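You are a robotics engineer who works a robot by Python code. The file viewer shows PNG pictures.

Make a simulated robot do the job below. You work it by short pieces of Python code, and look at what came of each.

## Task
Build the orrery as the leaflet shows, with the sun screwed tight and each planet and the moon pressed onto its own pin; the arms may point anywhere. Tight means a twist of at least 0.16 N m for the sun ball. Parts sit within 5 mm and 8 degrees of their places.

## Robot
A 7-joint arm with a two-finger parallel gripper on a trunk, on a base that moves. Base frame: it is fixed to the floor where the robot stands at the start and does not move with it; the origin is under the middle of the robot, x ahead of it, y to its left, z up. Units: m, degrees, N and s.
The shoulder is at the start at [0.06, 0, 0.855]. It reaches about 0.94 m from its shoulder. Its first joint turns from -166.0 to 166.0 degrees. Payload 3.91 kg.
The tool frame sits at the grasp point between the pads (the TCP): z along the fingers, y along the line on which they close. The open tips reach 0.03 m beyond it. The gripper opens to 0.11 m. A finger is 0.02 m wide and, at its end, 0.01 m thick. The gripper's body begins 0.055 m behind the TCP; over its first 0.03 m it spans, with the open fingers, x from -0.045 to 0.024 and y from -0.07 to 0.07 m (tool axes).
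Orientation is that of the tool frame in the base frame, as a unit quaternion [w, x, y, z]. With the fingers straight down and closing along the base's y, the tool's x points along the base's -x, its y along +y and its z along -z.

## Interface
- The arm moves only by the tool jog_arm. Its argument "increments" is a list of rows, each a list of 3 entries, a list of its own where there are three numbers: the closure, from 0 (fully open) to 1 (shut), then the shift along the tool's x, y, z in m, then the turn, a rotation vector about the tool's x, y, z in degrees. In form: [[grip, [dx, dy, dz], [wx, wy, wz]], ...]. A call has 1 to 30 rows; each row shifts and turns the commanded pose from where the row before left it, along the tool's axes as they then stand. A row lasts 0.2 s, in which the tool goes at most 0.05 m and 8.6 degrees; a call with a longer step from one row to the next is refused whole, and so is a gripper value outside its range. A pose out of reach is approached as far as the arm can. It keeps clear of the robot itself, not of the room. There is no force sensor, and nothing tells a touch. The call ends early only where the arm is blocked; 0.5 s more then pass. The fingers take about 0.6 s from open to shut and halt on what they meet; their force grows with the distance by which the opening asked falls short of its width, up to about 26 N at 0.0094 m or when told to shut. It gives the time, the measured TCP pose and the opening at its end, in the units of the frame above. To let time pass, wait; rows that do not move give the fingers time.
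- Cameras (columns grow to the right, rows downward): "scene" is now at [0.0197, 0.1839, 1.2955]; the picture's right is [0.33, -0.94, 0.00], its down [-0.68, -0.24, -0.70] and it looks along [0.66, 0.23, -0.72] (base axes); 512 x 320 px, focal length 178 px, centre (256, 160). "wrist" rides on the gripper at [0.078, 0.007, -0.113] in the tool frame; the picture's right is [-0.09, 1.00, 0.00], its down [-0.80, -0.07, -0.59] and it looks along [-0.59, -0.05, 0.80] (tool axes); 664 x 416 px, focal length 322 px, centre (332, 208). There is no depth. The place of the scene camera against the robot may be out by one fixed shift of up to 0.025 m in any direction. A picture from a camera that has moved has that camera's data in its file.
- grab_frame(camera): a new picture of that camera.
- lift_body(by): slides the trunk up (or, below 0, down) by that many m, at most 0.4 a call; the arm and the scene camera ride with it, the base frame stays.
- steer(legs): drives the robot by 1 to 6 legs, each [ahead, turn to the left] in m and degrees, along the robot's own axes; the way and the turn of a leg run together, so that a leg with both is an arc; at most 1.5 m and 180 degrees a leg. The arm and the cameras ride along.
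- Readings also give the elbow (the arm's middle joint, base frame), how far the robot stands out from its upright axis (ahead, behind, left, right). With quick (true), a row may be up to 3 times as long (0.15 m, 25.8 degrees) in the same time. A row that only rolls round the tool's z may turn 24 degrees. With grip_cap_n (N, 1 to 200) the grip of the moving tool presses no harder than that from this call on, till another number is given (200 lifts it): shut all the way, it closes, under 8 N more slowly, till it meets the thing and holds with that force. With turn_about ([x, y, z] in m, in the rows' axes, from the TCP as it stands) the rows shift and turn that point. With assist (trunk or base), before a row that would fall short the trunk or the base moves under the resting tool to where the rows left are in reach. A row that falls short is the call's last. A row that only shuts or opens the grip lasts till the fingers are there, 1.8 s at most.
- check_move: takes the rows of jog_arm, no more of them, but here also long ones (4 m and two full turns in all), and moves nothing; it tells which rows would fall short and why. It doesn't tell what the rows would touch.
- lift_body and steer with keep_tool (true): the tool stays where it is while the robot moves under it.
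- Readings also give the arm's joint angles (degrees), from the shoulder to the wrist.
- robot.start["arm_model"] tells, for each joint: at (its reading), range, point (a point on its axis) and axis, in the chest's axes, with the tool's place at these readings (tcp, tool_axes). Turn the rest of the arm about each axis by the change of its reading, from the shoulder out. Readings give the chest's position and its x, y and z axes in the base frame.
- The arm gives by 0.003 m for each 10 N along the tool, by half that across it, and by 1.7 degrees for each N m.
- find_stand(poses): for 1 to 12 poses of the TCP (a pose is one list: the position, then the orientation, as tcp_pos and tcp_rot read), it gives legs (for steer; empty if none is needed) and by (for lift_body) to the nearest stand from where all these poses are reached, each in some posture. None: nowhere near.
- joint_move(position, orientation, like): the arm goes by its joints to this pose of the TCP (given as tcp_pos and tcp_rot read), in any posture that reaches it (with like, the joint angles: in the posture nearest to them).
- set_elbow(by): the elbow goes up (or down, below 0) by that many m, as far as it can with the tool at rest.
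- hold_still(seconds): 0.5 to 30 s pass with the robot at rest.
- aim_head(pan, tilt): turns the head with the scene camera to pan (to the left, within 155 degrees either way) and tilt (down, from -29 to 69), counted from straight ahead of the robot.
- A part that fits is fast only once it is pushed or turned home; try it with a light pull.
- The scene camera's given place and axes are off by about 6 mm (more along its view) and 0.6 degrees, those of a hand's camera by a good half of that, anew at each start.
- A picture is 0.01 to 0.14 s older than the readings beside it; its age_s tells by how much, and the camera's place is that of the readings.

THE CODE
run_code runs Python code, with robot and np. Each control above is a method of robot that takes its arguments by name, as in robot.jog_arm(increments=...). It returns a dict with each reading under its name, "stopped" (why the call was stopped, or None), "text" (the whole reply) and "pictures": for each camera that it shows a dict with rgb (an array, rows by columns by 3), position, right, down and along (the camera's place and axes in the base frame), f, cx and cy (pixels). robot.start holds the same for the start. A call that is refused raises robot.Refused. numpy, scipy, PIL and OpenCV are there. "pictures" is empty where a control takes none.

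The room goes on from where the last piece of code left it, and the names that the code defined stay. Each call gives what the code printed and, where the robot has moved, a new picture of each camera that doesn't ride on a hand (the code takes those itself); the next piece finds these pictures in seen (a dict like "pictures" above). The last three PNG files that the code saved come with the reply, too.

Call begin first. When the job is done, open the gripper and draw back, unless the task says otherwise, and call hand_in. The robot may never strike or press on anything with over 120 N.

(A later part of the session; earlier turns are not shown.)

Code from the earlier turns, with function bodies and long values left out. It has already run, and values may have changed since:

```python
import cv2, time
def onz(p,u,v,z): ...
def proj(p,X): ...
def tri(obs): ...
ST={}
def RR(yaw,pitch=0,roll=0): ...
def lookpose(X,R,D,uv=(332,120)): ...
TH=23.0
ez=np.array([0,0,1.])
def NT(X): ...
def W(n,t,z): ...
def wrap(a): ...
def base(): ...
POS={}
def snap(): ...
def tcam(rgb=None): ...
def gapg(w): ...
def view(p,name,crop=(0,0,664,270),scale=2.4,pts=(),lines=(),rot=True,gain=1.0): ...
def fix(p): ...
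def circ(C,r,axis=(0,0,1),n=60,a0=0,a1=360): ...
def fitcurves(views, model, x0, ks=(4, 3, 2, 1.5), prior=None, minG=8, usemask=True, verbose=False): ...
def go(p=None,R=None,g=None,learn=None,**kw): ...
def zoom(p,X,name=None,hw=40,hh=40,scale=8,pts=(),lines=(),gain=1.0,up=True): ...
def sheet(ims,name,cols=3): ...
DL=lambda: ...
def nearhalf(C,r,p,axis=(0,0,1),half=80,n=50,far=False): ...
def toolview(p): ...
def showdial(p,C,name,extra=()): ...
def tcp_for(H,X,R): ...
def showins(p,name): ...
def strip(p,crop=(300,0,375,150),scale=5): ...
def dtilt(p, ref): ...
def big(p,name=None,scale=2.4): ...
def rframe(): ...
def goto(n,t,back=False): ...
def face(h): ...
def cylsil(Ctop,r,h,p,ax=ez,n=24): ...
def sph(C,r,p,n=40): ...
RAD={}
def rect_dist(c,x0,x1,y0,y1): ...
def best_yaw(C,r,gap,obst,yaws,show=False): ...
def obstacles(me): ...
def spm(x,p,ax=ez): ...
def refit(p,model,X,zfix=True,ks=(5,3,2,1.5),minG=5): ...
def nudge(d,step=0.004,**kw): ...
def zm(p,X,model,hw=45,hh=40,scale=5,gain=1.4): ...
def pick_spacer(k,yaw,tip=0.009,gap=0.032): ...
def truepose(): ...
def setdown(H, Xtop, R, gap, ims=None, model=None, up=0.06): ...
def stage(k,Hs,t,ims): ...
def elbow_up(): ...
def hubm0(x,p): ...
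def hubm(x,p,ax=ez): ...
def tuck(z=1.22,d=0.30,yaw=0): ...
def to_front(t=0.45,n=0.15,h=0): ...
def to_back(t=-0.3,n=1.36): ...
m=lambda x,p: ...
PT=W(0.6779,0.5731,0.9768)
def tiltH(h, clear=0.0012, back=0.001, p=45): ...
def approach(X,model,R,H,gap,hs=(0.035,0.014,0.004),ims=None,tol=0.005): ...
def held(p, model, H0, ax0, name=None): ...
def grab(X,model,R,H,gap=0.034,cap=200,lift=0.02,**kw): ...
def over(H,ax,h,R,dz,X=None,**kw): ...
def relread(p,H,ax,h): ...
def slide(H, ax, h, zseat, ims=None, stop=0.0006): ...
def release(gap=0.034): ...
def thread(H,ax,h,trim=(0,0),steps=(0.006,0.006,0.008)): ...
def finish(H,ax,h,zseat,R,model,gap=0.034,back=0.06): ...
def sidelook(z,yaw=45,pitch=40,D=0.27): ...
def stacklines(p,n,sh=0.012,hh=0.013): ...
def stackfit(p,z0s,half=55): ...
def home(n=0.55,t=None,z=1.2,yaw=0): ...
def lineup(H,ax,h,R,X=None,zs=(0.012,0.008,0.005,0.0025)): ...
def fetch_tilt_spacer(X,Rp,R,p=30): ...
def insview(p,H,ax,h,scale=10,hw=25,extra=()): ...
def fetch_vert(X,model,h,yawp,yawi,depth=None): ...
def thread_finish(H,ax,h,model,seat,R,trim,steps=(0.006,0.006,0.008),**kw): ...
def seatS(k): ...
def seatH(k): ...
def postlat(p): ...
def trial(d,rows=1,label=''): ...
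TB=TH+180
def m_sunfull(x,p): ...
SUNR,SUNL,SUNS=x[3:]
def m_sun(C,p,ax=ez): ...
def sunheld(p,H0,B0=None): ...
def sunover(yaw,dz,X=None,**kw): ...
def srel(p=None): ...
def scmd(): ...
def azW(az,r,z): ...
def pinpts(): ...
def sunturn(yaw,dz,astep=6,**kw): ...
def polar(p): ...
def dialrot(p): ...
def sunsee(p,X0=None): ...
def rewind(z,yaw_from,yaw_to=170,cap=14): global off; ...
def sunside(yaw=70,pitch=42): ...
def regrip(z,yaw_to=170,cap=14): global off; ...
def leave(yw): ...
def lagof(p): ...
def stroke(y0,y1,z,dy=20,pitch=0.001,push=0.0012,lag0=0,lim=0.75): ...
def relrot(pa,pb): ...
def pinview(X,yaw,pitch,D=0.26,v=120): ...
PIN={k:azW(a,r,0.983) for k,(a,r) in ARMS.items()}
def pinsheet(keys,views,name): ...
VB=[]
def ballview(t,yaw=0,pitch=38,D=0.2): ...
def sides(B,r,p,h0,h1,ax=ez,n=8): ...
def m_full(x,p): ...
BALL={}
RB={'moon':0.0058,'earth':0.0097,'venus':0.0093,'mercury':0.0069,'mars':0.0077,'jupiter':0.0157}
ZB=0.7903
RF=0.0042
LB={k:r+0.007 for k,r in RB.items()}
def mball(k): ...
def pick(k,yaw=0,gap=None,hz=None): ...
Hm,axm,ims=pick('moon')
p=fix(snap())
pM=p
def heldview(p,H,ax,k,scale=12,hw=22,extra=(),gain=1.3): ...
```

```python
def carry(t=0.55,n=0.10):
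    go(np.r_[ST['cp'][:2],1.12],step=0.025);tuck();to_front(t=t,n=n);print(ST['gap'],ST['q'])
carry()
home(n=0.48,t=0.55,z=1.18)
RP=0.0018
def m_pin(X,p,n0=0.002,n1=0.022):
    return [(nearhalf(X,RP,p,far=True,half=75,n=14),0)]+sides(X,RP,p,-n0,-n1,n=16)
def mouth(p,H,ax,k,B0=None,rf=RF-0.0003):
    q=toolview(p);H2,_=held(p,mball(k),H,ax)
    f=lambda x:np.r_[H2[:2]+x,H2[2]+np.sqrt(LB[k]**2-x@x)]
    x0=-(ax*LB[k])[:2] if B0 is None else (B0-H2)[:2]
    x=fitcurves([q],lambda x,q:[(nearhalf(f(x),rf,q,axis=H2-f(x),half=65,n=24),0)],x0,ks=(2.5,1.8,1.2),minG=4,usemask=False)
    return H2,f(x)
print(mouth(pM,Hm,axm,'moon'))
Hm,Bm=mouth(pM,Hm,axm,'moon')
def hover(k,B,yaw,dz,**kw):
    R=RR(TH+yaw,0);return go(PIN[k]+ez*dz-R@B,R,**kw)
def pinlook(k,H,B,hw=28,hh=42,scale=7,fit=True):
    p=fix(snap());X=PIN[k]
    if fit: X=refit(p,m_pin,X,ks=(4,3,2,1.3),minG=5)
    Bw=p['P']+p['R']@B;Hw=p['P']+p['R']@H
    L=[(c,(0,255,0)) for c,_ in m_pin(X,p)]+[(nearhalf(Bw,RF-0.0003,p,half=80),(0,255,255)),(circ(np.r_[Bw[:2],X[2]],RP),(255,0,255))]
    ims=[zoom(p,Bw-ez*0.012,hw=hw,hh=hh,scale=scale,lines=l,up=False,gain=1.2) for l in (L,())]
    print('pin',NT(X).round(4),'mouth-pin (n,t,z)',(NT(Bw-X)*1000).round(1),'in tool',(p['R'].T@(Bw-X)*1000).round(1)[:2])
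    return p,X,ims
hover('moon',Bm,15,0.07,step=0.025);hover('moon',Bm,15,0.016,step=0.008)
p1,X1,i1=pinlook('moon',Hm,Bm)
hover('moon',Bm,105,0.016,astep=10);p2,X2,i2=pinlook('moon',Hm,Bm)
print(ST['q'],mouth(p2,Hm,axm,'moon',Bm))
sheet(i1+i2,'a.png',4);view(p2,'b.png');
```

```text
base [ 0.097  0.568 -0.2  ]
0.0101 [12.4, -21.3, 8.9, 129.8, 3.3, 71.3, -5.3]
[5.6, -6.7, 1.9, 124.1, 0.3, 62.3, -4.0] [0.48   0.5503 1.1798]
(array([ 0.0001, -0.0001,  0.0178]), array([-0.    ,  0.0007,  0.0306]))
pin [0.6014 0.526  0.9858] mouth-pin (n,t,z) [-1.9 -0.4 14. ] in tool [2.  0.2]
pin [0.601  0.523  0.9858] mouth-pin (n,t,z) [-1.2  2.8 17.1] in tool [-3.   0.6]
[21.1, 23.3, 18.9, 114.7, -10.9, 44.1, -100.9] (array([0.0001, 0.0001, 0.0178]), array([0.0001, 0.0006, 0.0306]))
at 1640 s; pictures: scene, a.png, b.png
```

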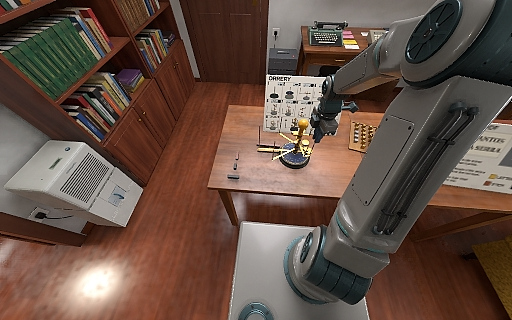

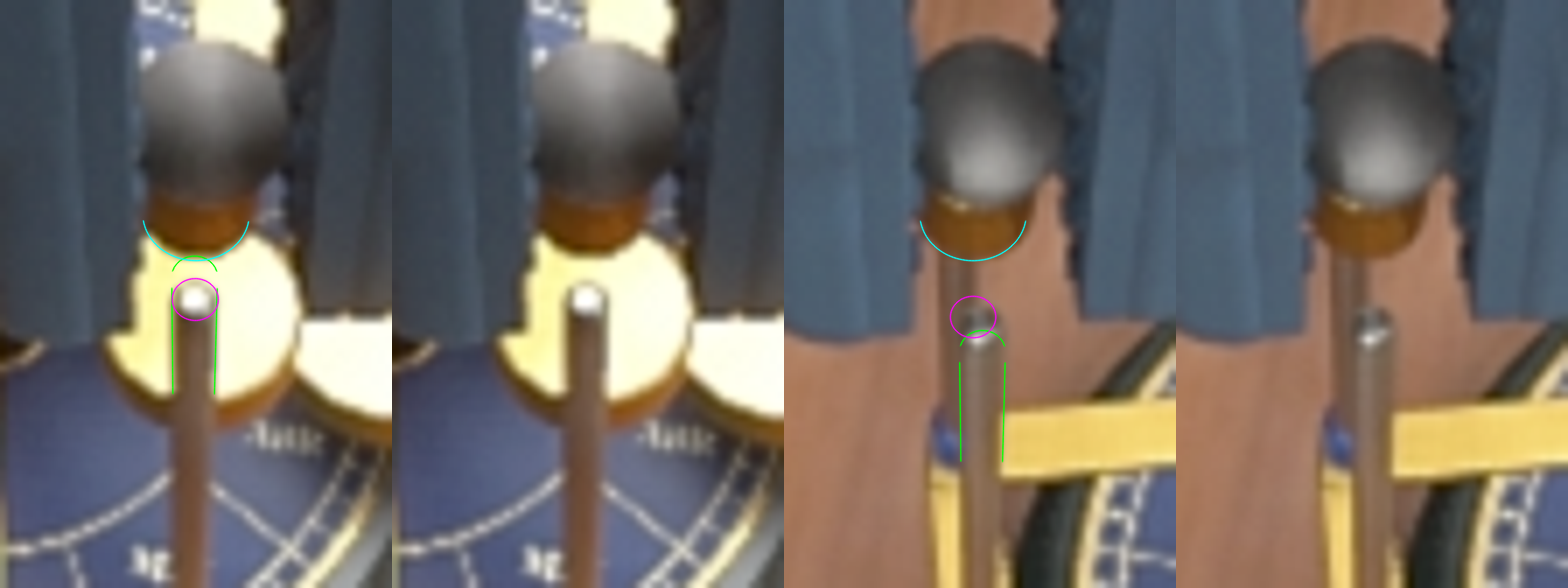

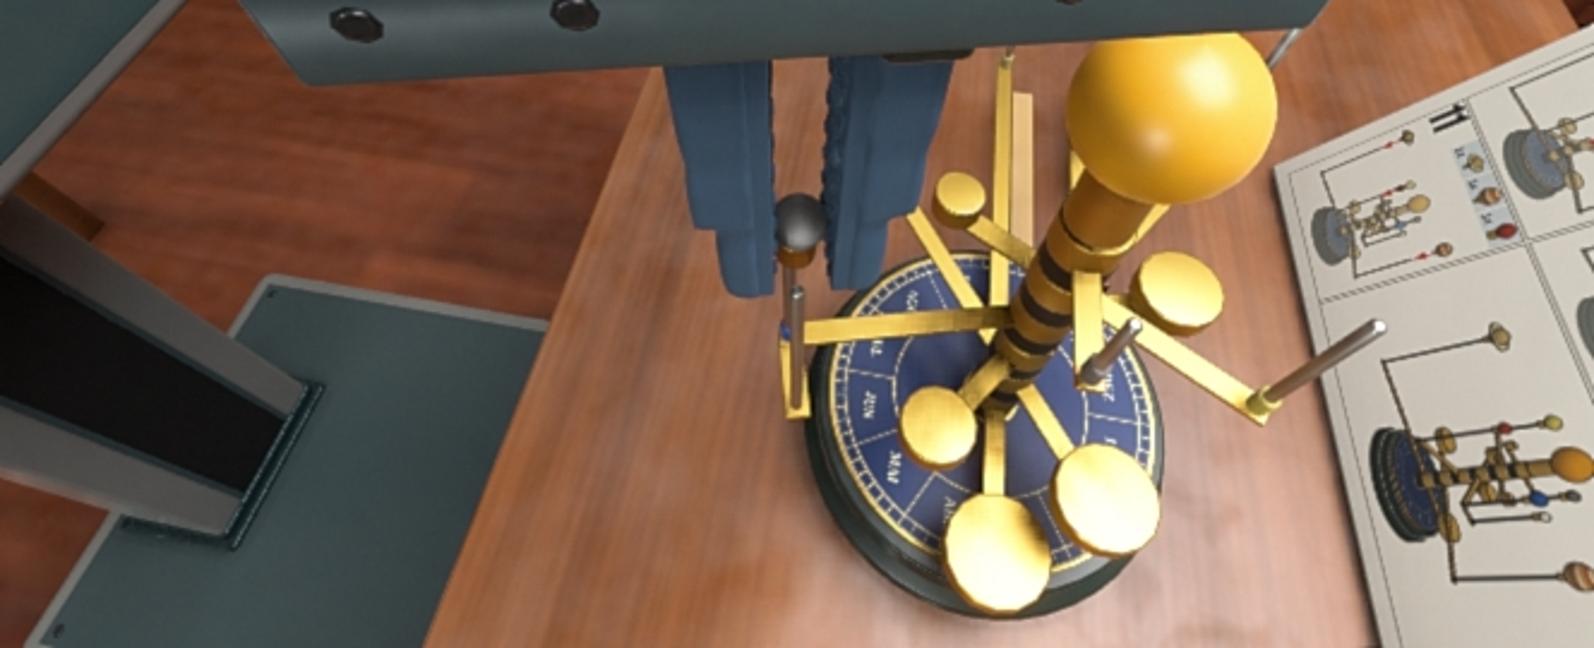

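```python
def clickpin(p,B,k,dx,dy,scale=7):
    # offset of the pin's top from the magenta ring, in the zoomed picture
    Bw=p['P']+p['R']@B;U=proj(p,np.r_[Bw[:2],PIN[k][2]])-np.array([dx,dy])/scale
    return (p,U[0],U[1])
obs=[clickpin(p1,Bm,'moon',0,0),clickpin(p2,Bm,'moon',8,13)]
print([NT(onz(*o,PIN['moon'][2])).round(4) for o in obs]);X,r=tri(obs);print(NT(X),r)
PIN['moon']=np.r_[np.mean([onz(*o,PIN['moon'][2]) for o in obs]+[PIN['moon']],0)[:2],PIN['moon'][2]]
def m_shaft(X,p,n0=0.010,n1=0.034): return sides(X,RP,p,-n0,-n1,n=24)
def shaftfit(p,X,n0=0.010,n1=0.034):
    a=np.cross(ez,p['position']-X);a/=np.linalg.norm(a)
    x=fitcurves([p],lambda x,q:m_shaft(X+a*x[0],q,n0,n1),[0.0],ks=(2.5,1.8,1.2),minG=5,usemask=False)
    return X+a*x[0]
def plook(k,B,hw=22,hh=42,scale=7,n0=0.010,n1=0.034,quiet=False):
    p=fix(snap());X=shaftfit(p,PIN[k],n0,n1)
    Bw=p['P']+p['R']@B;Bc=ST['cp']+ST['cR']@B
    L=[(c,(0,255,0)) for c,_ in m_shaft(X,p,n0,n1)]+[(nearhalf(Bw,RF-0.0003,p,half=80),(0,255,255)),(circ(np.r_[Bw[:2],X[2]],RP),(255,0,255))]
    im=zoom(p,Bw-ez*0.012,hw=hw,hh=hh,scale=scale,lines=L,up=False,gain=1.2)
    e=Bw-X;et_=p['R'].T@e*1000
    print('tool xy',et_[:2].round(1),'z',round(e[2]*1000,1),'cmd z',round((Bc-X)[2]*1000,1),'give',round((Bw-Bc)[2]*1000,1),'shaft off',round(np.linalg.norm(X-PIN[k])*1000,1),'gap',ST['gap'])
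    return p,e,im
def descend(k,B,zs,gains,**kw):
    ims=[];p,e,im=plook(k,B,**kw)
    for z,g in zip(zs,gains):
        nudge([-g*e[0],-g*e[1],z-e[2]],step=0.0015);p,e,im=plook(k,B,**kw);ims.append(im)
    return p,e,ims
p,e,ims=descend('moon',Bm,(0.014,0.0115,0.007,0.004,0.002),(0.7,0.5,0.5,0.4,0.4))
sheet(ims,'a.png',5)
```

```text
[array([0.5994, 0.5256, 0.9858]), array([0.6006, 0.5248, 0.9858])]
[0.6004 0.5258 0.9837] [array([-0., -0.]), array([-0.,  0.])]
tool xy [-0.2  0.8] z 17.1 cmd z 16.0 give 1.1 shaft off 0.1 gap 0.0101
tool xy [-2.2  0.4] z 13.6 cmd z 12.9 give 0.7 shaft off 1.3 gap 0.0101
tool xy [-0.8 -0.6] z 11.9 cmd z 10.8 give 1.2 shaft off 0.3 gap 0.0101
tool xy [ 0.2 -1.2] z 6.7 cmd z 5.8 give 0.9 shaft off 0.6 gap 0.0101
tool xy [-0.4 -0.3] z 3.8 cmd z 3.1 give 0.7 shaft off 0.2 gap 0.0101
tool xy [-0.2 -0.6] z 3.1 cmd z 1.3 give 1.8 shaft off 1.1 gap 0.0101
at 1644 s; pictures: scene, a.png
```

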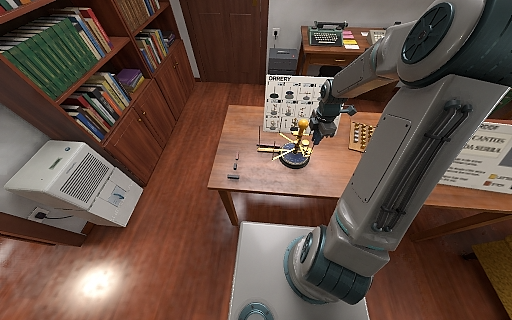

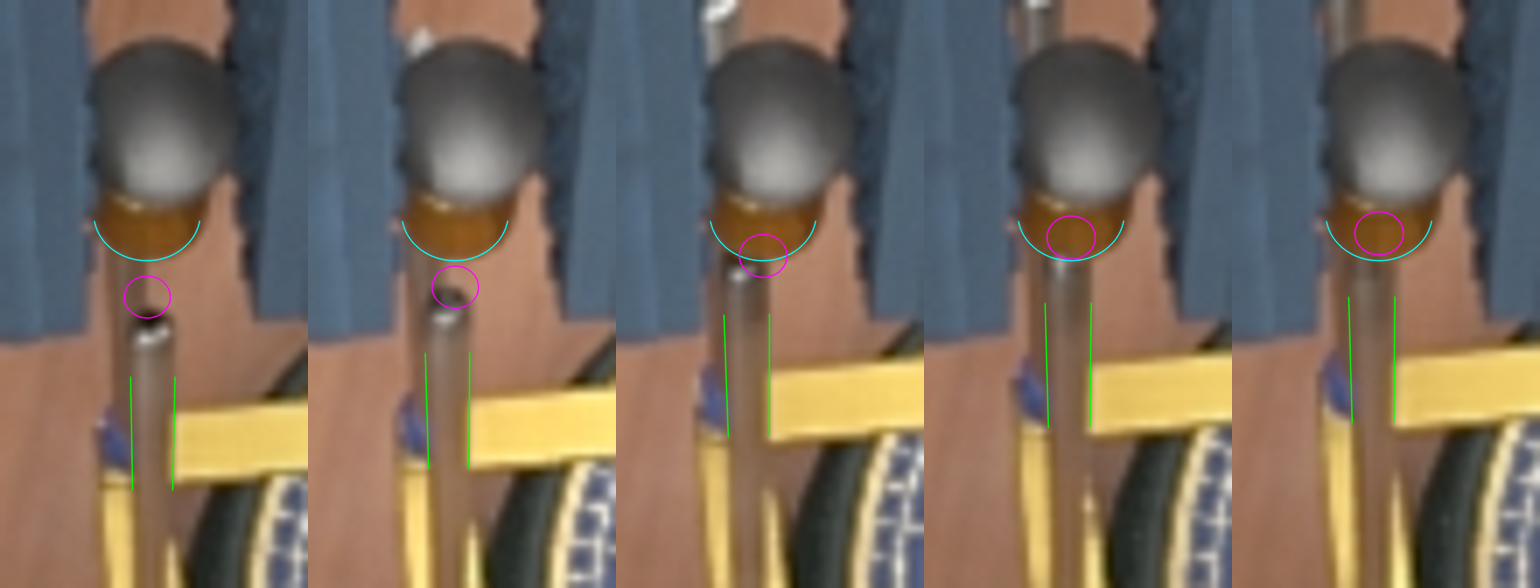

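```python
PIN['moon'][2]=0.9845
def feed(k,B,n,dz=0.0013,g=0.3,lim=2.0,base=None,**kw):
    ims=[];p,e,im=plook(k,B,**kw)
    for i in range(n):
        nudge([-g*e[0],-g*e[1],-dz],step=0.001);p,e,im=plook(k,B,**kw);ims.append(im)
        give=(p['P']+p['R']@B-ST['cp']-ST['cR']@B)[2]*1000
        if base is not None and give-base>lim: print('resists');break
    return p,e,ims
p,e,ims=feed('moon',Bm,2,g=0.4,n0=0.014)
p,e,ims2=feed('moon',Bm,4,g=0.2,base=1.0,lim=1.5,n0=0.014)
print(mouth(p,Hm,axm,'moon',Bm))
sheet(ims+ims2,'a.png',6)
```

```text
tool xy [-0.1 -0.6] z 4.4 cmd z 2.6 give 1.8 shaft off 1.2 gap 0.0101
tool xy [-0.1 -0.3] z 4.1 cmd z 1.3 give 2.8 shaft off 0.1 gap 0.0101
tool xy [ 0.7 -0.3] z 1.4 cmd z -0.0 give 1.4 shaft off 0.4 gap 0.0101
tool xy [ 0.7 -0.3] z 1.4 cmd z -0.0 give 1.4 shaft off 0.4 gap 0.0101
tool xy [ 1.1 -0.2] z -0.5 cmd z -1.3 give 0.8 shaft off 1.7 gap 0.0101
tool xy [0.1 0.4] z -3.0 cmd z -2.6 give -0.4 shaft off 0.4 gap 0.0101
tool xy [0.7 0.4] z -3.8 cmd z -3.9 give 0.1 shaft off 0.2 gap 0.0101
tool xy [-0.3  4. ] z -5.2 cmd z -5.2 give -0.0 shaft off 1.2 gap 0.0101
(array([-0.0001,  0.001 ,  0.0178]), array([0.0002, 0.0004, 0.0305]))
at 1648 s; pictures: scene, a.png
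```

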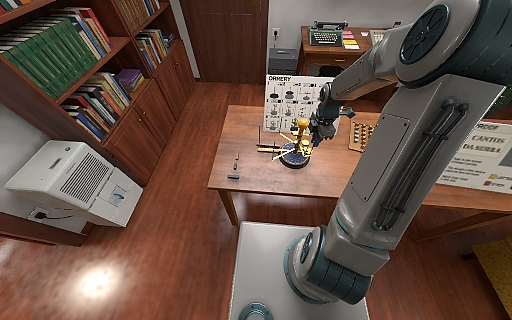

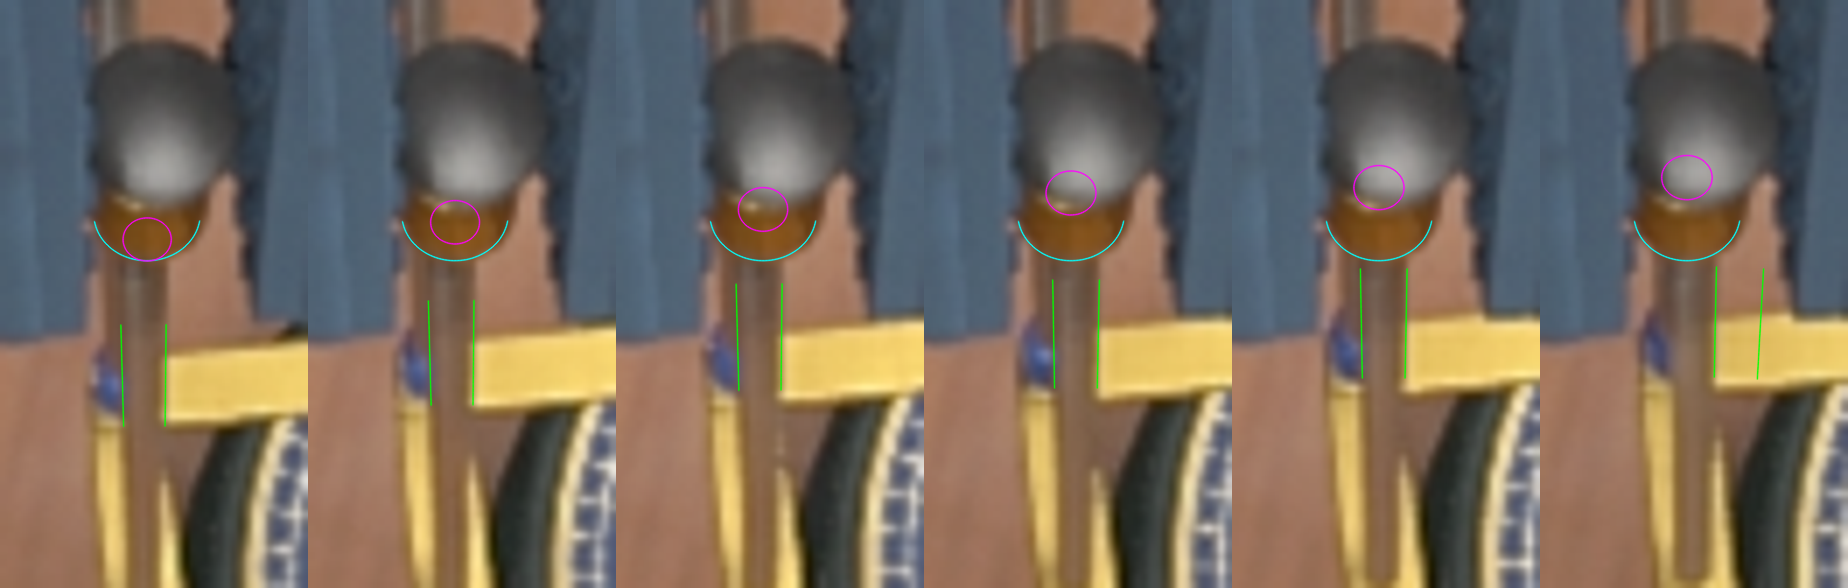

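```python
def push(k,B,n,dz=0.001,lim=2.0,base=0.0):
    ps=[]
    for i in range(n):
        nudge([0,0,-dz],step=0.001);p=fix(snap());ps.append(p)
        Bw=p['P']+p['R']@B;Bc=ST['cp']+ST['cR']@B;give=(Bw-Bc)[2]*1000
        print('xy',(p['R'].T@(Bw-PIN[k])*1000)[:2].round(1),'z',round((Bw-PIN[k])[2]*1000,1),'cmd',round((Bc-PIN[k])[2]*1000,1),'give',round(give,1),'gap',ST['gap'])
        if give-base>lim: print('resists');break
    return ps
def strip(ps,B,name,hw=22,hh=50,scale=6):
    U=proj(tcam(),B)+[0,-22]
    sheet([zoom(q,U,hw=hw,hh=hh,scale=scale,up=False,gain=1.2) for q in ps],name,min(len(ps),7))
ps=push('moon',Bm,7,lim=1.8,base=0.3);strip([p]+ps,Bm,'a.png')
```

```text
xy [-0.1  0.5] z -6.2 cmd -6.2 give 0.0 gap 0.0101
xy [-0.1  0.7] z -6.6 cmd -7.2 give 0.6 gap 0.0101
xy [-0.1  2. ] z -7.6 cmd -8.2 give 0.7 gap 0.0101
xy [0.1 2.2] z -8.4 cmd -9.2 give 0.9 gap 0.0101
xy [0.3 2.2] z -8.5 cmd -10.2 give 1.8 gap 0.0101
xy [0.2 2.7] z -9.0 cmd -11.2 give 2.2 gap 0.0101
resists
at 1650 s; pictures: scene, a.png
```

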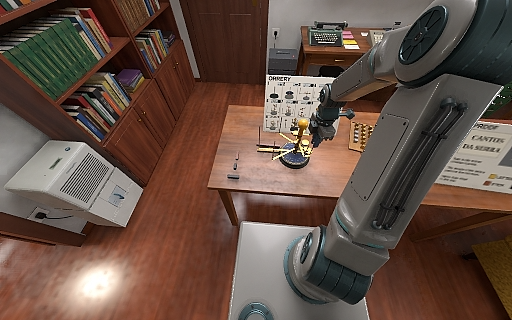

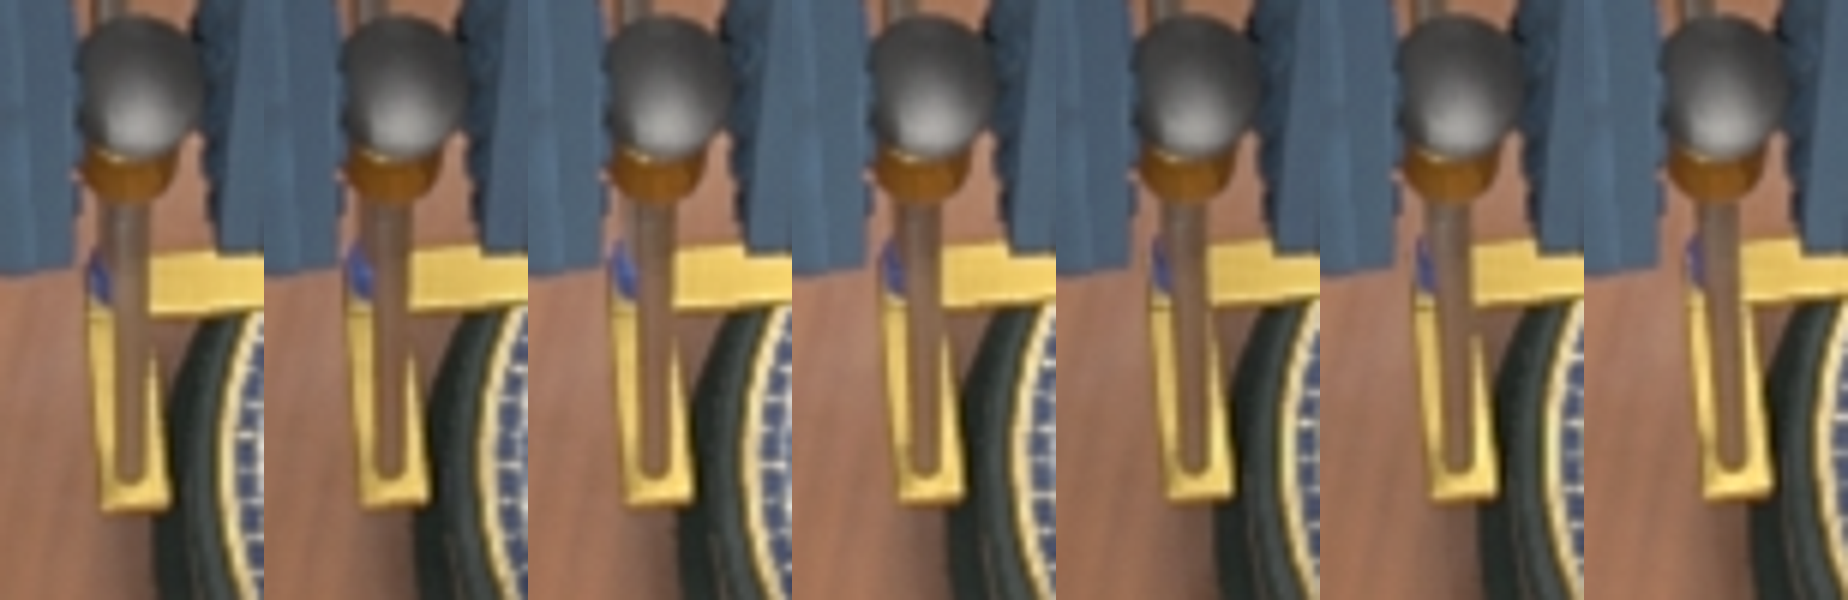

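```python
def match(pa,pb,U,hw=7,hh=7):
    ga=cv2.cvtColor(pa['rgb'],cv2.COLOR_RGB2GRAY);gb=cv2.cvtColor(pb['rgb'],cv2.COLOR_RGB2GRAY)
    V,st,er=cv2.calcOpticalFlowPyrLK(ga,gb,np.float32([[U]])-0.5,None,winSize=(2*hw+1,2*hh+1),maxLevel=1,criteria=(3,50,0.001))
    return V[0,0]+0.5
U0=proj(tcam(),Bm)+[0,-22];cr=(int(U0[0]-22),int(U0[1]-50));Ub=np.array([cr[0]+44-132/6,cr[1]+100-492/6])
pM0=p
ps2=push('moon',Bm,3,lim=4.0,base=0.3)
for q in [pM0]+ps+ps2:
    print('pin foot',match(pM0,q,Ub).round(2),'sun',(NT(fitcurves([q],lambda x,q:[(sph(np.r_[x,1.0125],SUNR,q,n=80),0)],PT[:2],ks=(5,3,2,1.2),minG=5).tolist()+[0])[:2]*1000-NT(PT)[:2]*1000).round(1),'ball',(held(q,mball('moon'),Hm,axm)[0]*1000).round(1))
strip([pM0]+ps[-2:]+ps2,Bm,'a.png')
```

```text
xy [0.4 2.8] z -9.3 cmd -12.2 give 2.9 gap 0.0101
xy [1.9 3.4] z -10.0 cmd -13.2 give 3.2 gap 0.0101
xy [1.7 3.7] z -9.9 cmd -14.2 give 4.3 gap 0.0101
pin foot [332. 110.] sun [-2.9 -3.1] ball [-0.1  1.  17.8]
pin foot [332.8  110.77] sun [-1.5 -2.4] ball [-0.1  0.9 17.8]
pin foot [332.66 110.86] sun [-1.7 -2.6] ball [-0.   0.9 17.8]
pin foot [331.48 111.27] sun [-2.1 -2.5] ball [-0.1  0.6 17.8]
pin foot [330.65 111.73] sun [-2.2 -2.4] ball [-0.1  0.6 17.7]
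pin foot [330.58 111.78] sun [-2.2 -2.5] ball [-0.2  0.9 17.7]
pin foot [328.97 112.11] sun [-1.3 -1.7] ball [-0.1  0.8 17.8]
pin foot [328.33 112.39] sun [-1.  -1.7] ball [-0.1  0.7 17.7]
pin foot [327.9  112.87] sun [-1.5 -2.7] ball [-0.2  0.9 17.7]
pin foot [327.39 112.85] sun [-1.3 -2.5] ball [-0.2  0.8 17.7]
at 1652 s; pictures: scene, a.png
```

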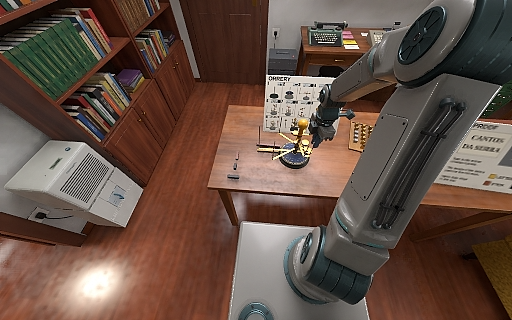

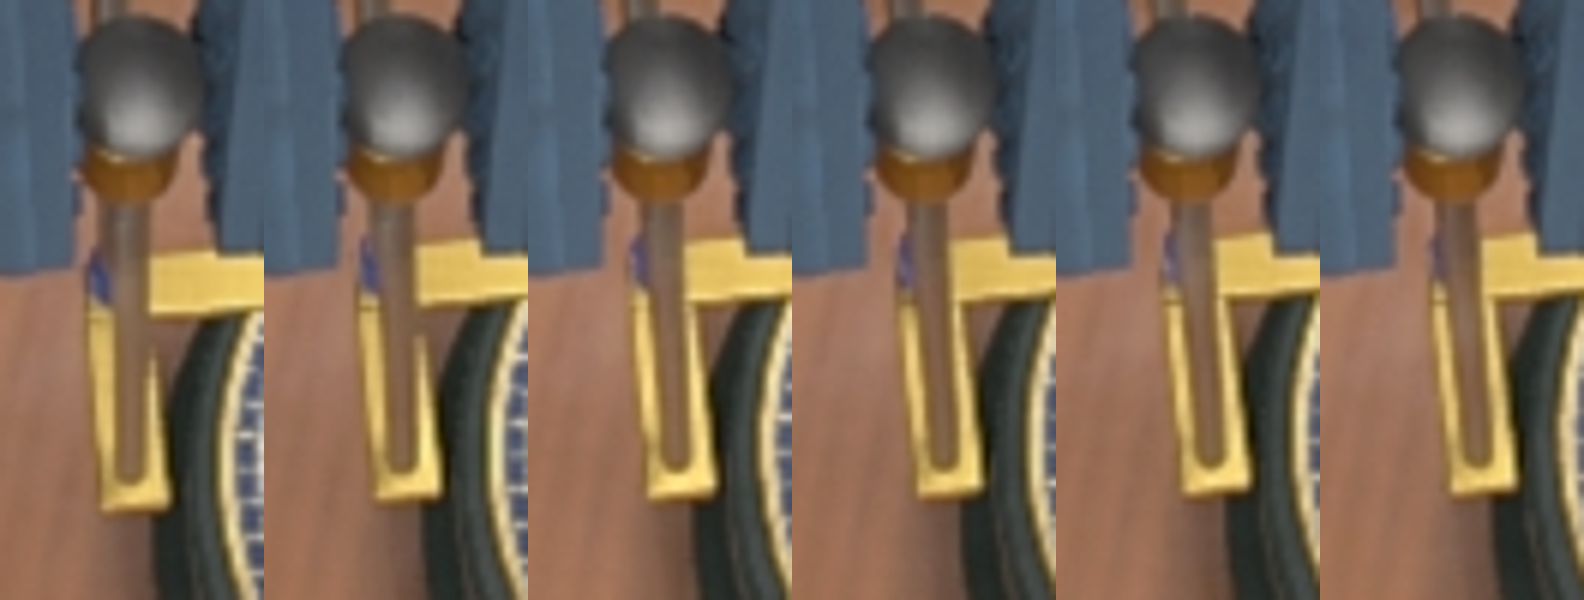

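```python
def pull(k,B,zs,ref,Ub):
    ps=[]
    for z in zs:
        c=(ST['cp']+ST['cR']@B-PIN[k])[2]
        nudge([0,0,z/1000-c],step=0.001);p=fix(snap());ps.append(p)
        Bw=p['P']+p['R']@B
        print('xy',(p['R'].T@(Bw-PIN[k])*1000)[:2].round(1),'z',round((Bw-PIN[k])[2]*1000,1),'cmd',z,'give',round((Bw-PIN[k])[2]*1000-z,1),'foot',match(ref,p,Ub).round(2))
    return ps
ps3=pull('moon',Bm,(-11,-8.5,-7,-5.7,-4.5,-3.3),pM0,Ub)
strip([pM0]+ps3,Bm,'a.png')
```

```text
xy [1.2 2.8] z -9.2 cmd -11 give 1.8 foot [328.68 112.41]
xy [1.7 1.8] z -6.9 cmd -8.5 give 1.6 foot [330.41 111.62]
xy [0.3 1.1] z -6.5 cmd -7 give 0.5 foot [331.33 111.35]
xy [0.2 0.9] z -5.3 cmd -5.7 give 0.4 foot [332.61 110.68]
xy [-0.9  0.2] z -4.8 cmd -4.5 give -0.3 foot [333.26 110.76]
xy [-0.3  0.1] z -4.4 cmd -3.3 give -1.1 foot [333.53 110.56]
at 1656 s; pictures: scene, a.png
```

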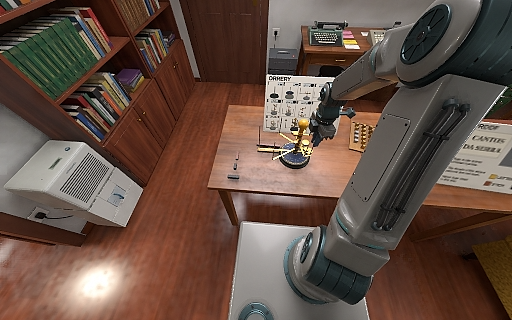

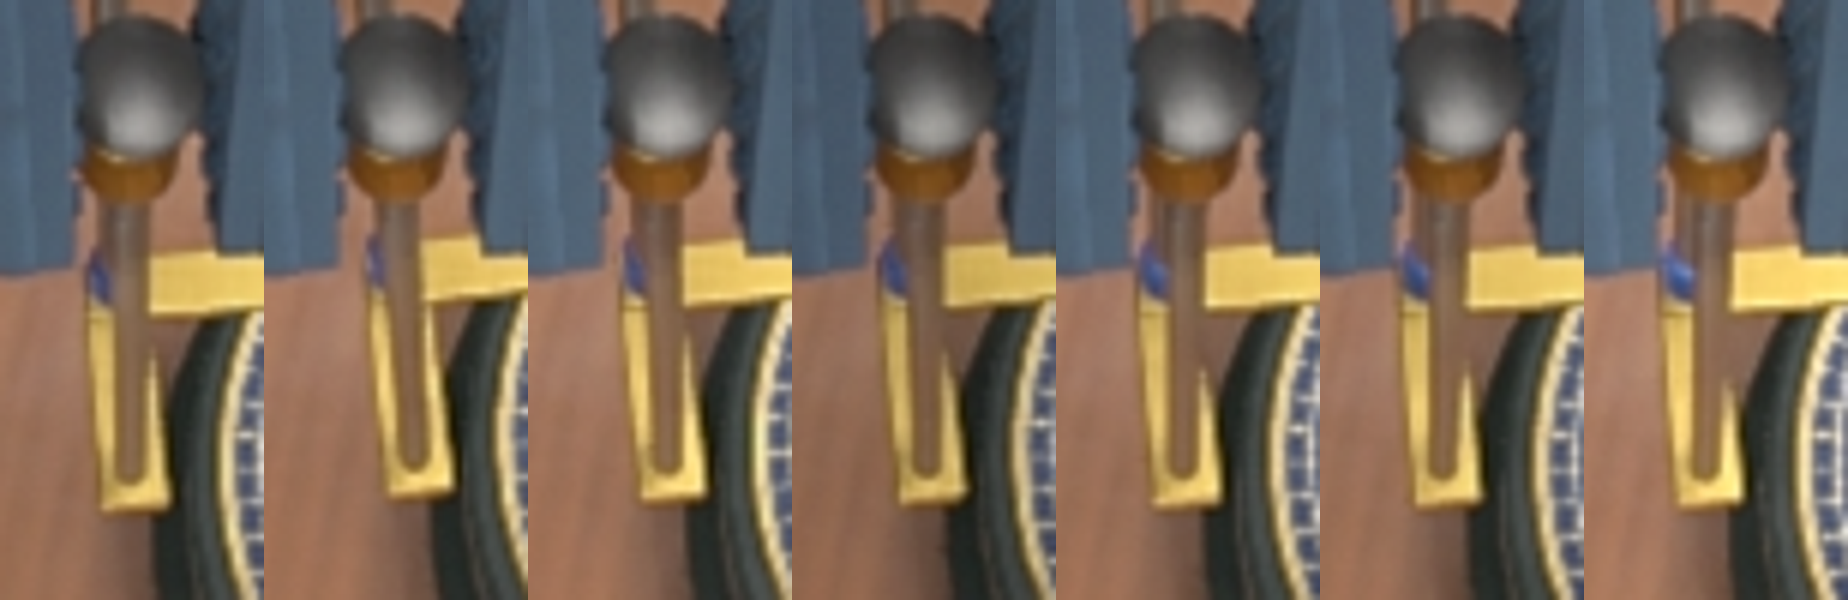

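```python
ps4=pull('moon',Bm,(-2.2,-6,-9.5,-12.5,-9,-6.3),pM0,Ub)
release(0.024);p=fix(snap());ps4.append(p)
nudge(ez*0.012,step=0.003);nudge(ez*0.03,step=0.01)
p=fix(snap());Cm=refit(p,mball('moon'),PIN['moon']+ez*(LB['moon']-0.006));print(NT(Cm-PIN['moon'])*1000)
strip(ps4,Bm,'a.png');view(p,'b.png');
```

```text
xy [0.  0.2] z -3.5 cmd -2.2 give -1.3 foot [333.99 110.64]
xy [0.2 0.7] z -4.3 cmd -6 give 1.7 foot [332.87 110.75]
xy [0.5 2.7] z -7.1 cmd -9.5 give 2.4 foot [330.27 112.17]
xy [1.5 3.5] z -9.1 cmd -12.5 give 3.4 foot [327.74 113.07]
xy [1.6 2.1] z -7.5 cmd -9 give 1.5 foot [330.19 111.96]
xy [-1.   1.3] z -5.6 cmd -6.3 give 0.7 foot [331.38 110.8 ]
[-0.9136 -0.9523  6.8   ]
at 1666 s; pictures: scene, a.png, b.png
```

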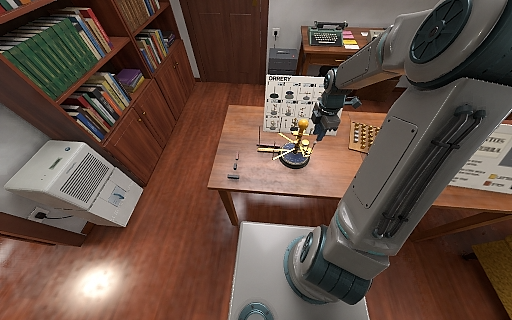

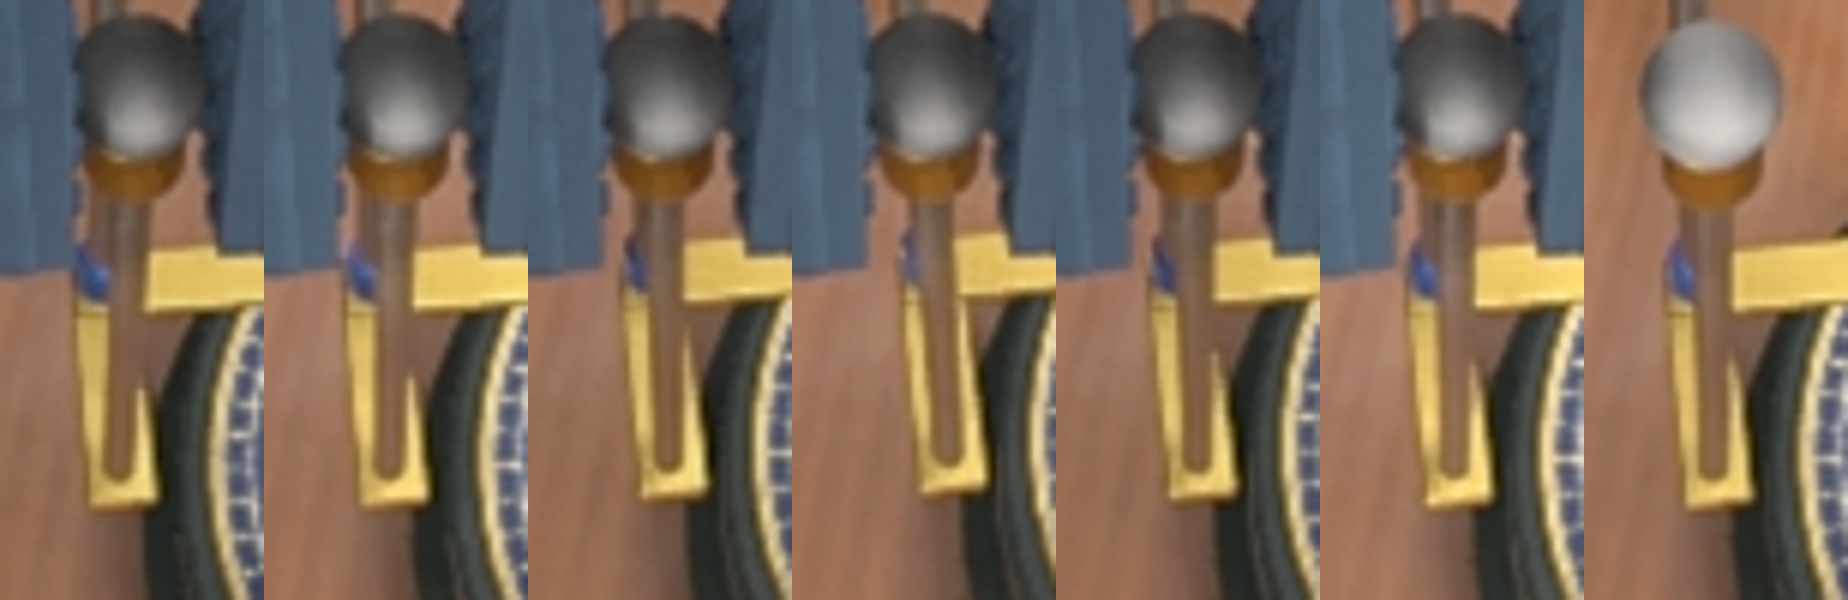

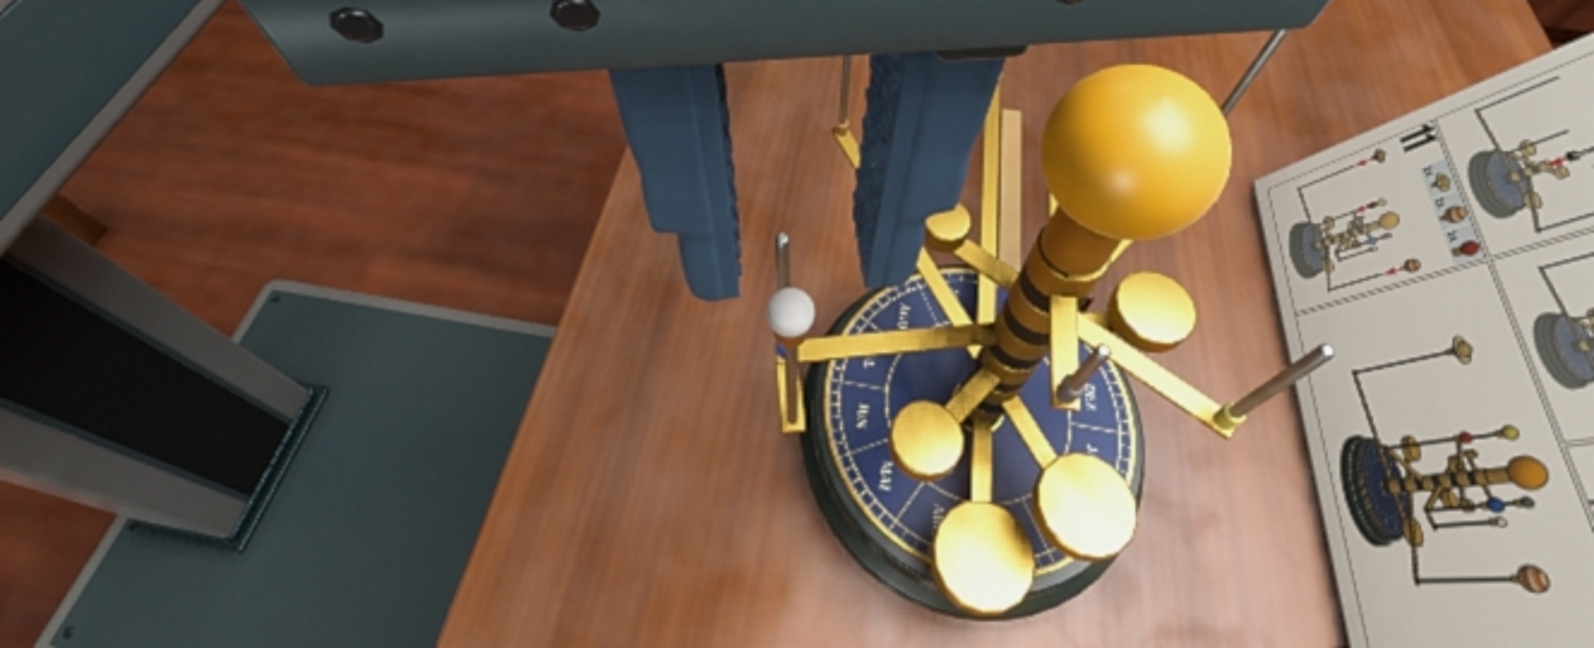

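```python
def leave_front():
    yaw=np.degrees(np.arctan2(*(-ST['cR'][:2,0])[::-1]))-TH;yaw=wrap(yaw)
    go(np.r_[ST['cp'][:2],1.15],step=0.02)
    for y in np.linspace(yaw,0,3)[1:]: go(W(0.55,0.56,1.17),RR(TH+y,0),step=0.03)
    home(n=0.42,t=base()[1],z=1.22);tuck()
def fetch(k,**kw):
    leave_front();to_back(t=NT(POS[k])[1]+0.0,n=1.50)
    H,ax,ims=pick(k,**kw);p=fix(snap())
    sheet(ims,'b.png',3);sheet(heldview(p,H,ax,k),'a.png',2);view(p,'c.png')
    return H,ax,p
He,axe,pE=fetch('earth');print(mouth(pE,He,axe,'earth'))
```

```text
[0.4, -17.9, 0.3, 127.1, -0.2, 71.0, -0.1] [0.4202 0.5691 1.2192]
base [   1.496   -0.425 -179.1  ]
[-0.7, 48.4, 0.5, 90.9, -0.2, 40.8, 2.2]
grasp error (n,t,z mm) [ 0.6  0.4 -1.9]
gap 0.0183 held at [-0.0002 -0.0002  0.0163] shift mm [-0.8 -0.2 -0.5]
(array([-0.0002, -0.0002,  0.0163]), array([0.0005, 0.0004, 0.0329]))
at 1727 s; pictures: scene, b.png, a.png, c.png
```

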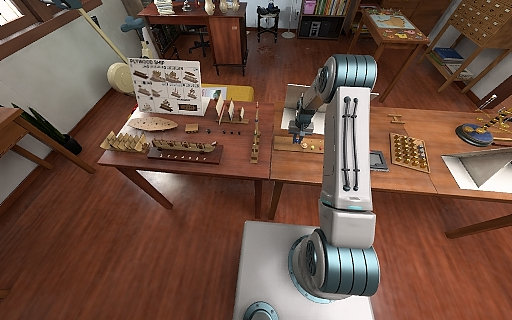

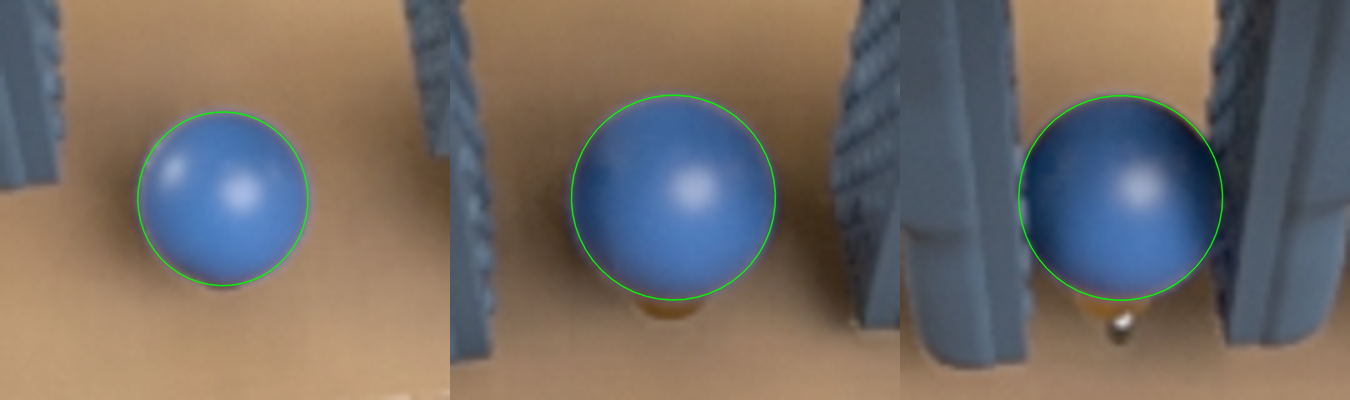

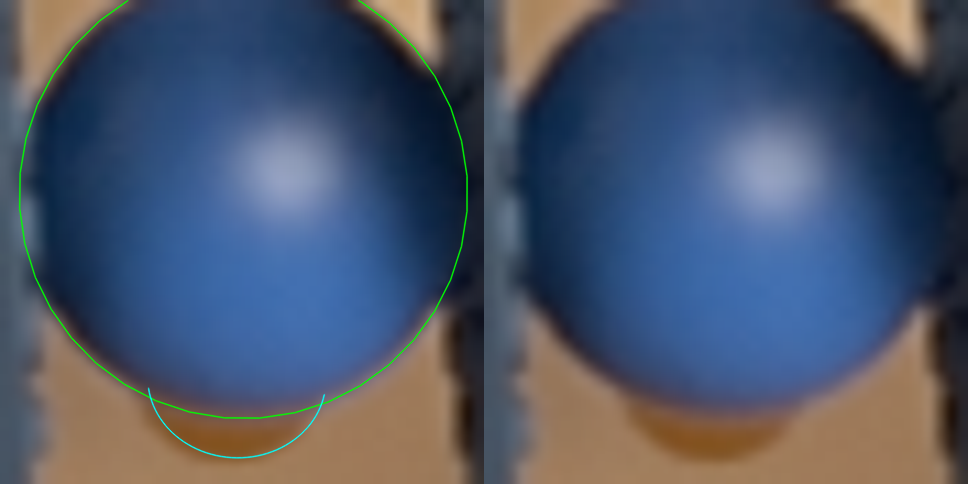

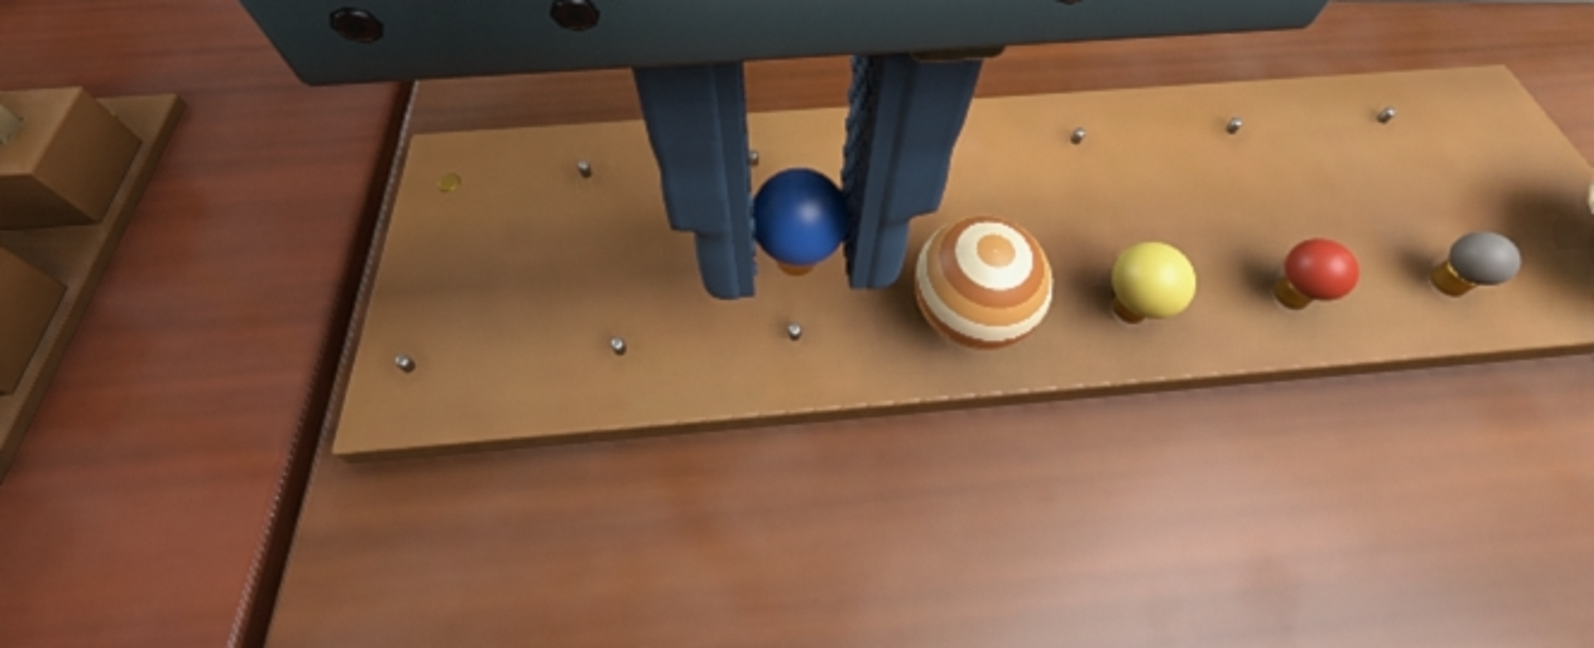

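```python
print('jupiter',NT(refit(pE,mball('jupiter'),POS['jupiter'])-POS['jupiter'])*1000)
Be=np.array([0.0001,0.0002,0.033])
carry();home(n=0.48,t=0.55,z=1.18)
def twolooks(k,B,yaws,dzs):
    ims=[];ps=[]
    hover(k,B,yaws[0],0.085,step=0.025);elbow_up()
    for i,(y,dz) in enumerate(zip(yaws,dzs)):
        if i: hover(k,B,y,max(dzs),astep=10)
        hover(k,B,y,dz,step=0.008)
        p=fix(snap());ps.append(p);Bw=p['P']+p['R']@B;X=np.r_[Bw[:2],PIN[k][2]]
        print(y,'mouth-pin',(NT(Bw-PIN[k])*1000).round(1),ST['q'])
        L=[(nearhalf(Bw,RF-0.0003,p,half=80),(0,255,255)),(circ(X,RP),(255,0,255))]
        ims+=[zoom(p,X,hw=16,hh=24,scale=14,lines=l,up=False,gain=1.1) for l in (L,())]
    sheet(ims,'a.png',4);view(ps[-1],'b.png')
    return ps
pp=twolooks('earth',Be,(15,-75),(0.024,0.018))
```

```text
jupiter [-1.3127  0.501   0.    ]
base [0.1  0.56 0.  ]
0.0183 [-0.1, -21.3, 0.2, 129.7, 0.2, 71.6, 0.3]
[0.4, -6.8, -0.8, 124.2, 0.0, 62.5, -1.2] [0.4795 0.5491 1.1798]
15 mouth-pin [ 0.7 -0.6 23.3] [0.8, 20.3, -0.2, 115.9, -0.1, 43.9, -16.0]
-75 mouth-pin [ 2.7  0.  17. ] [-14.9, 22.2, -18.8, 115.9, 10.2, 43.6, 64.9]
at 1785 s; pictures: scene, a.png, b.png
```

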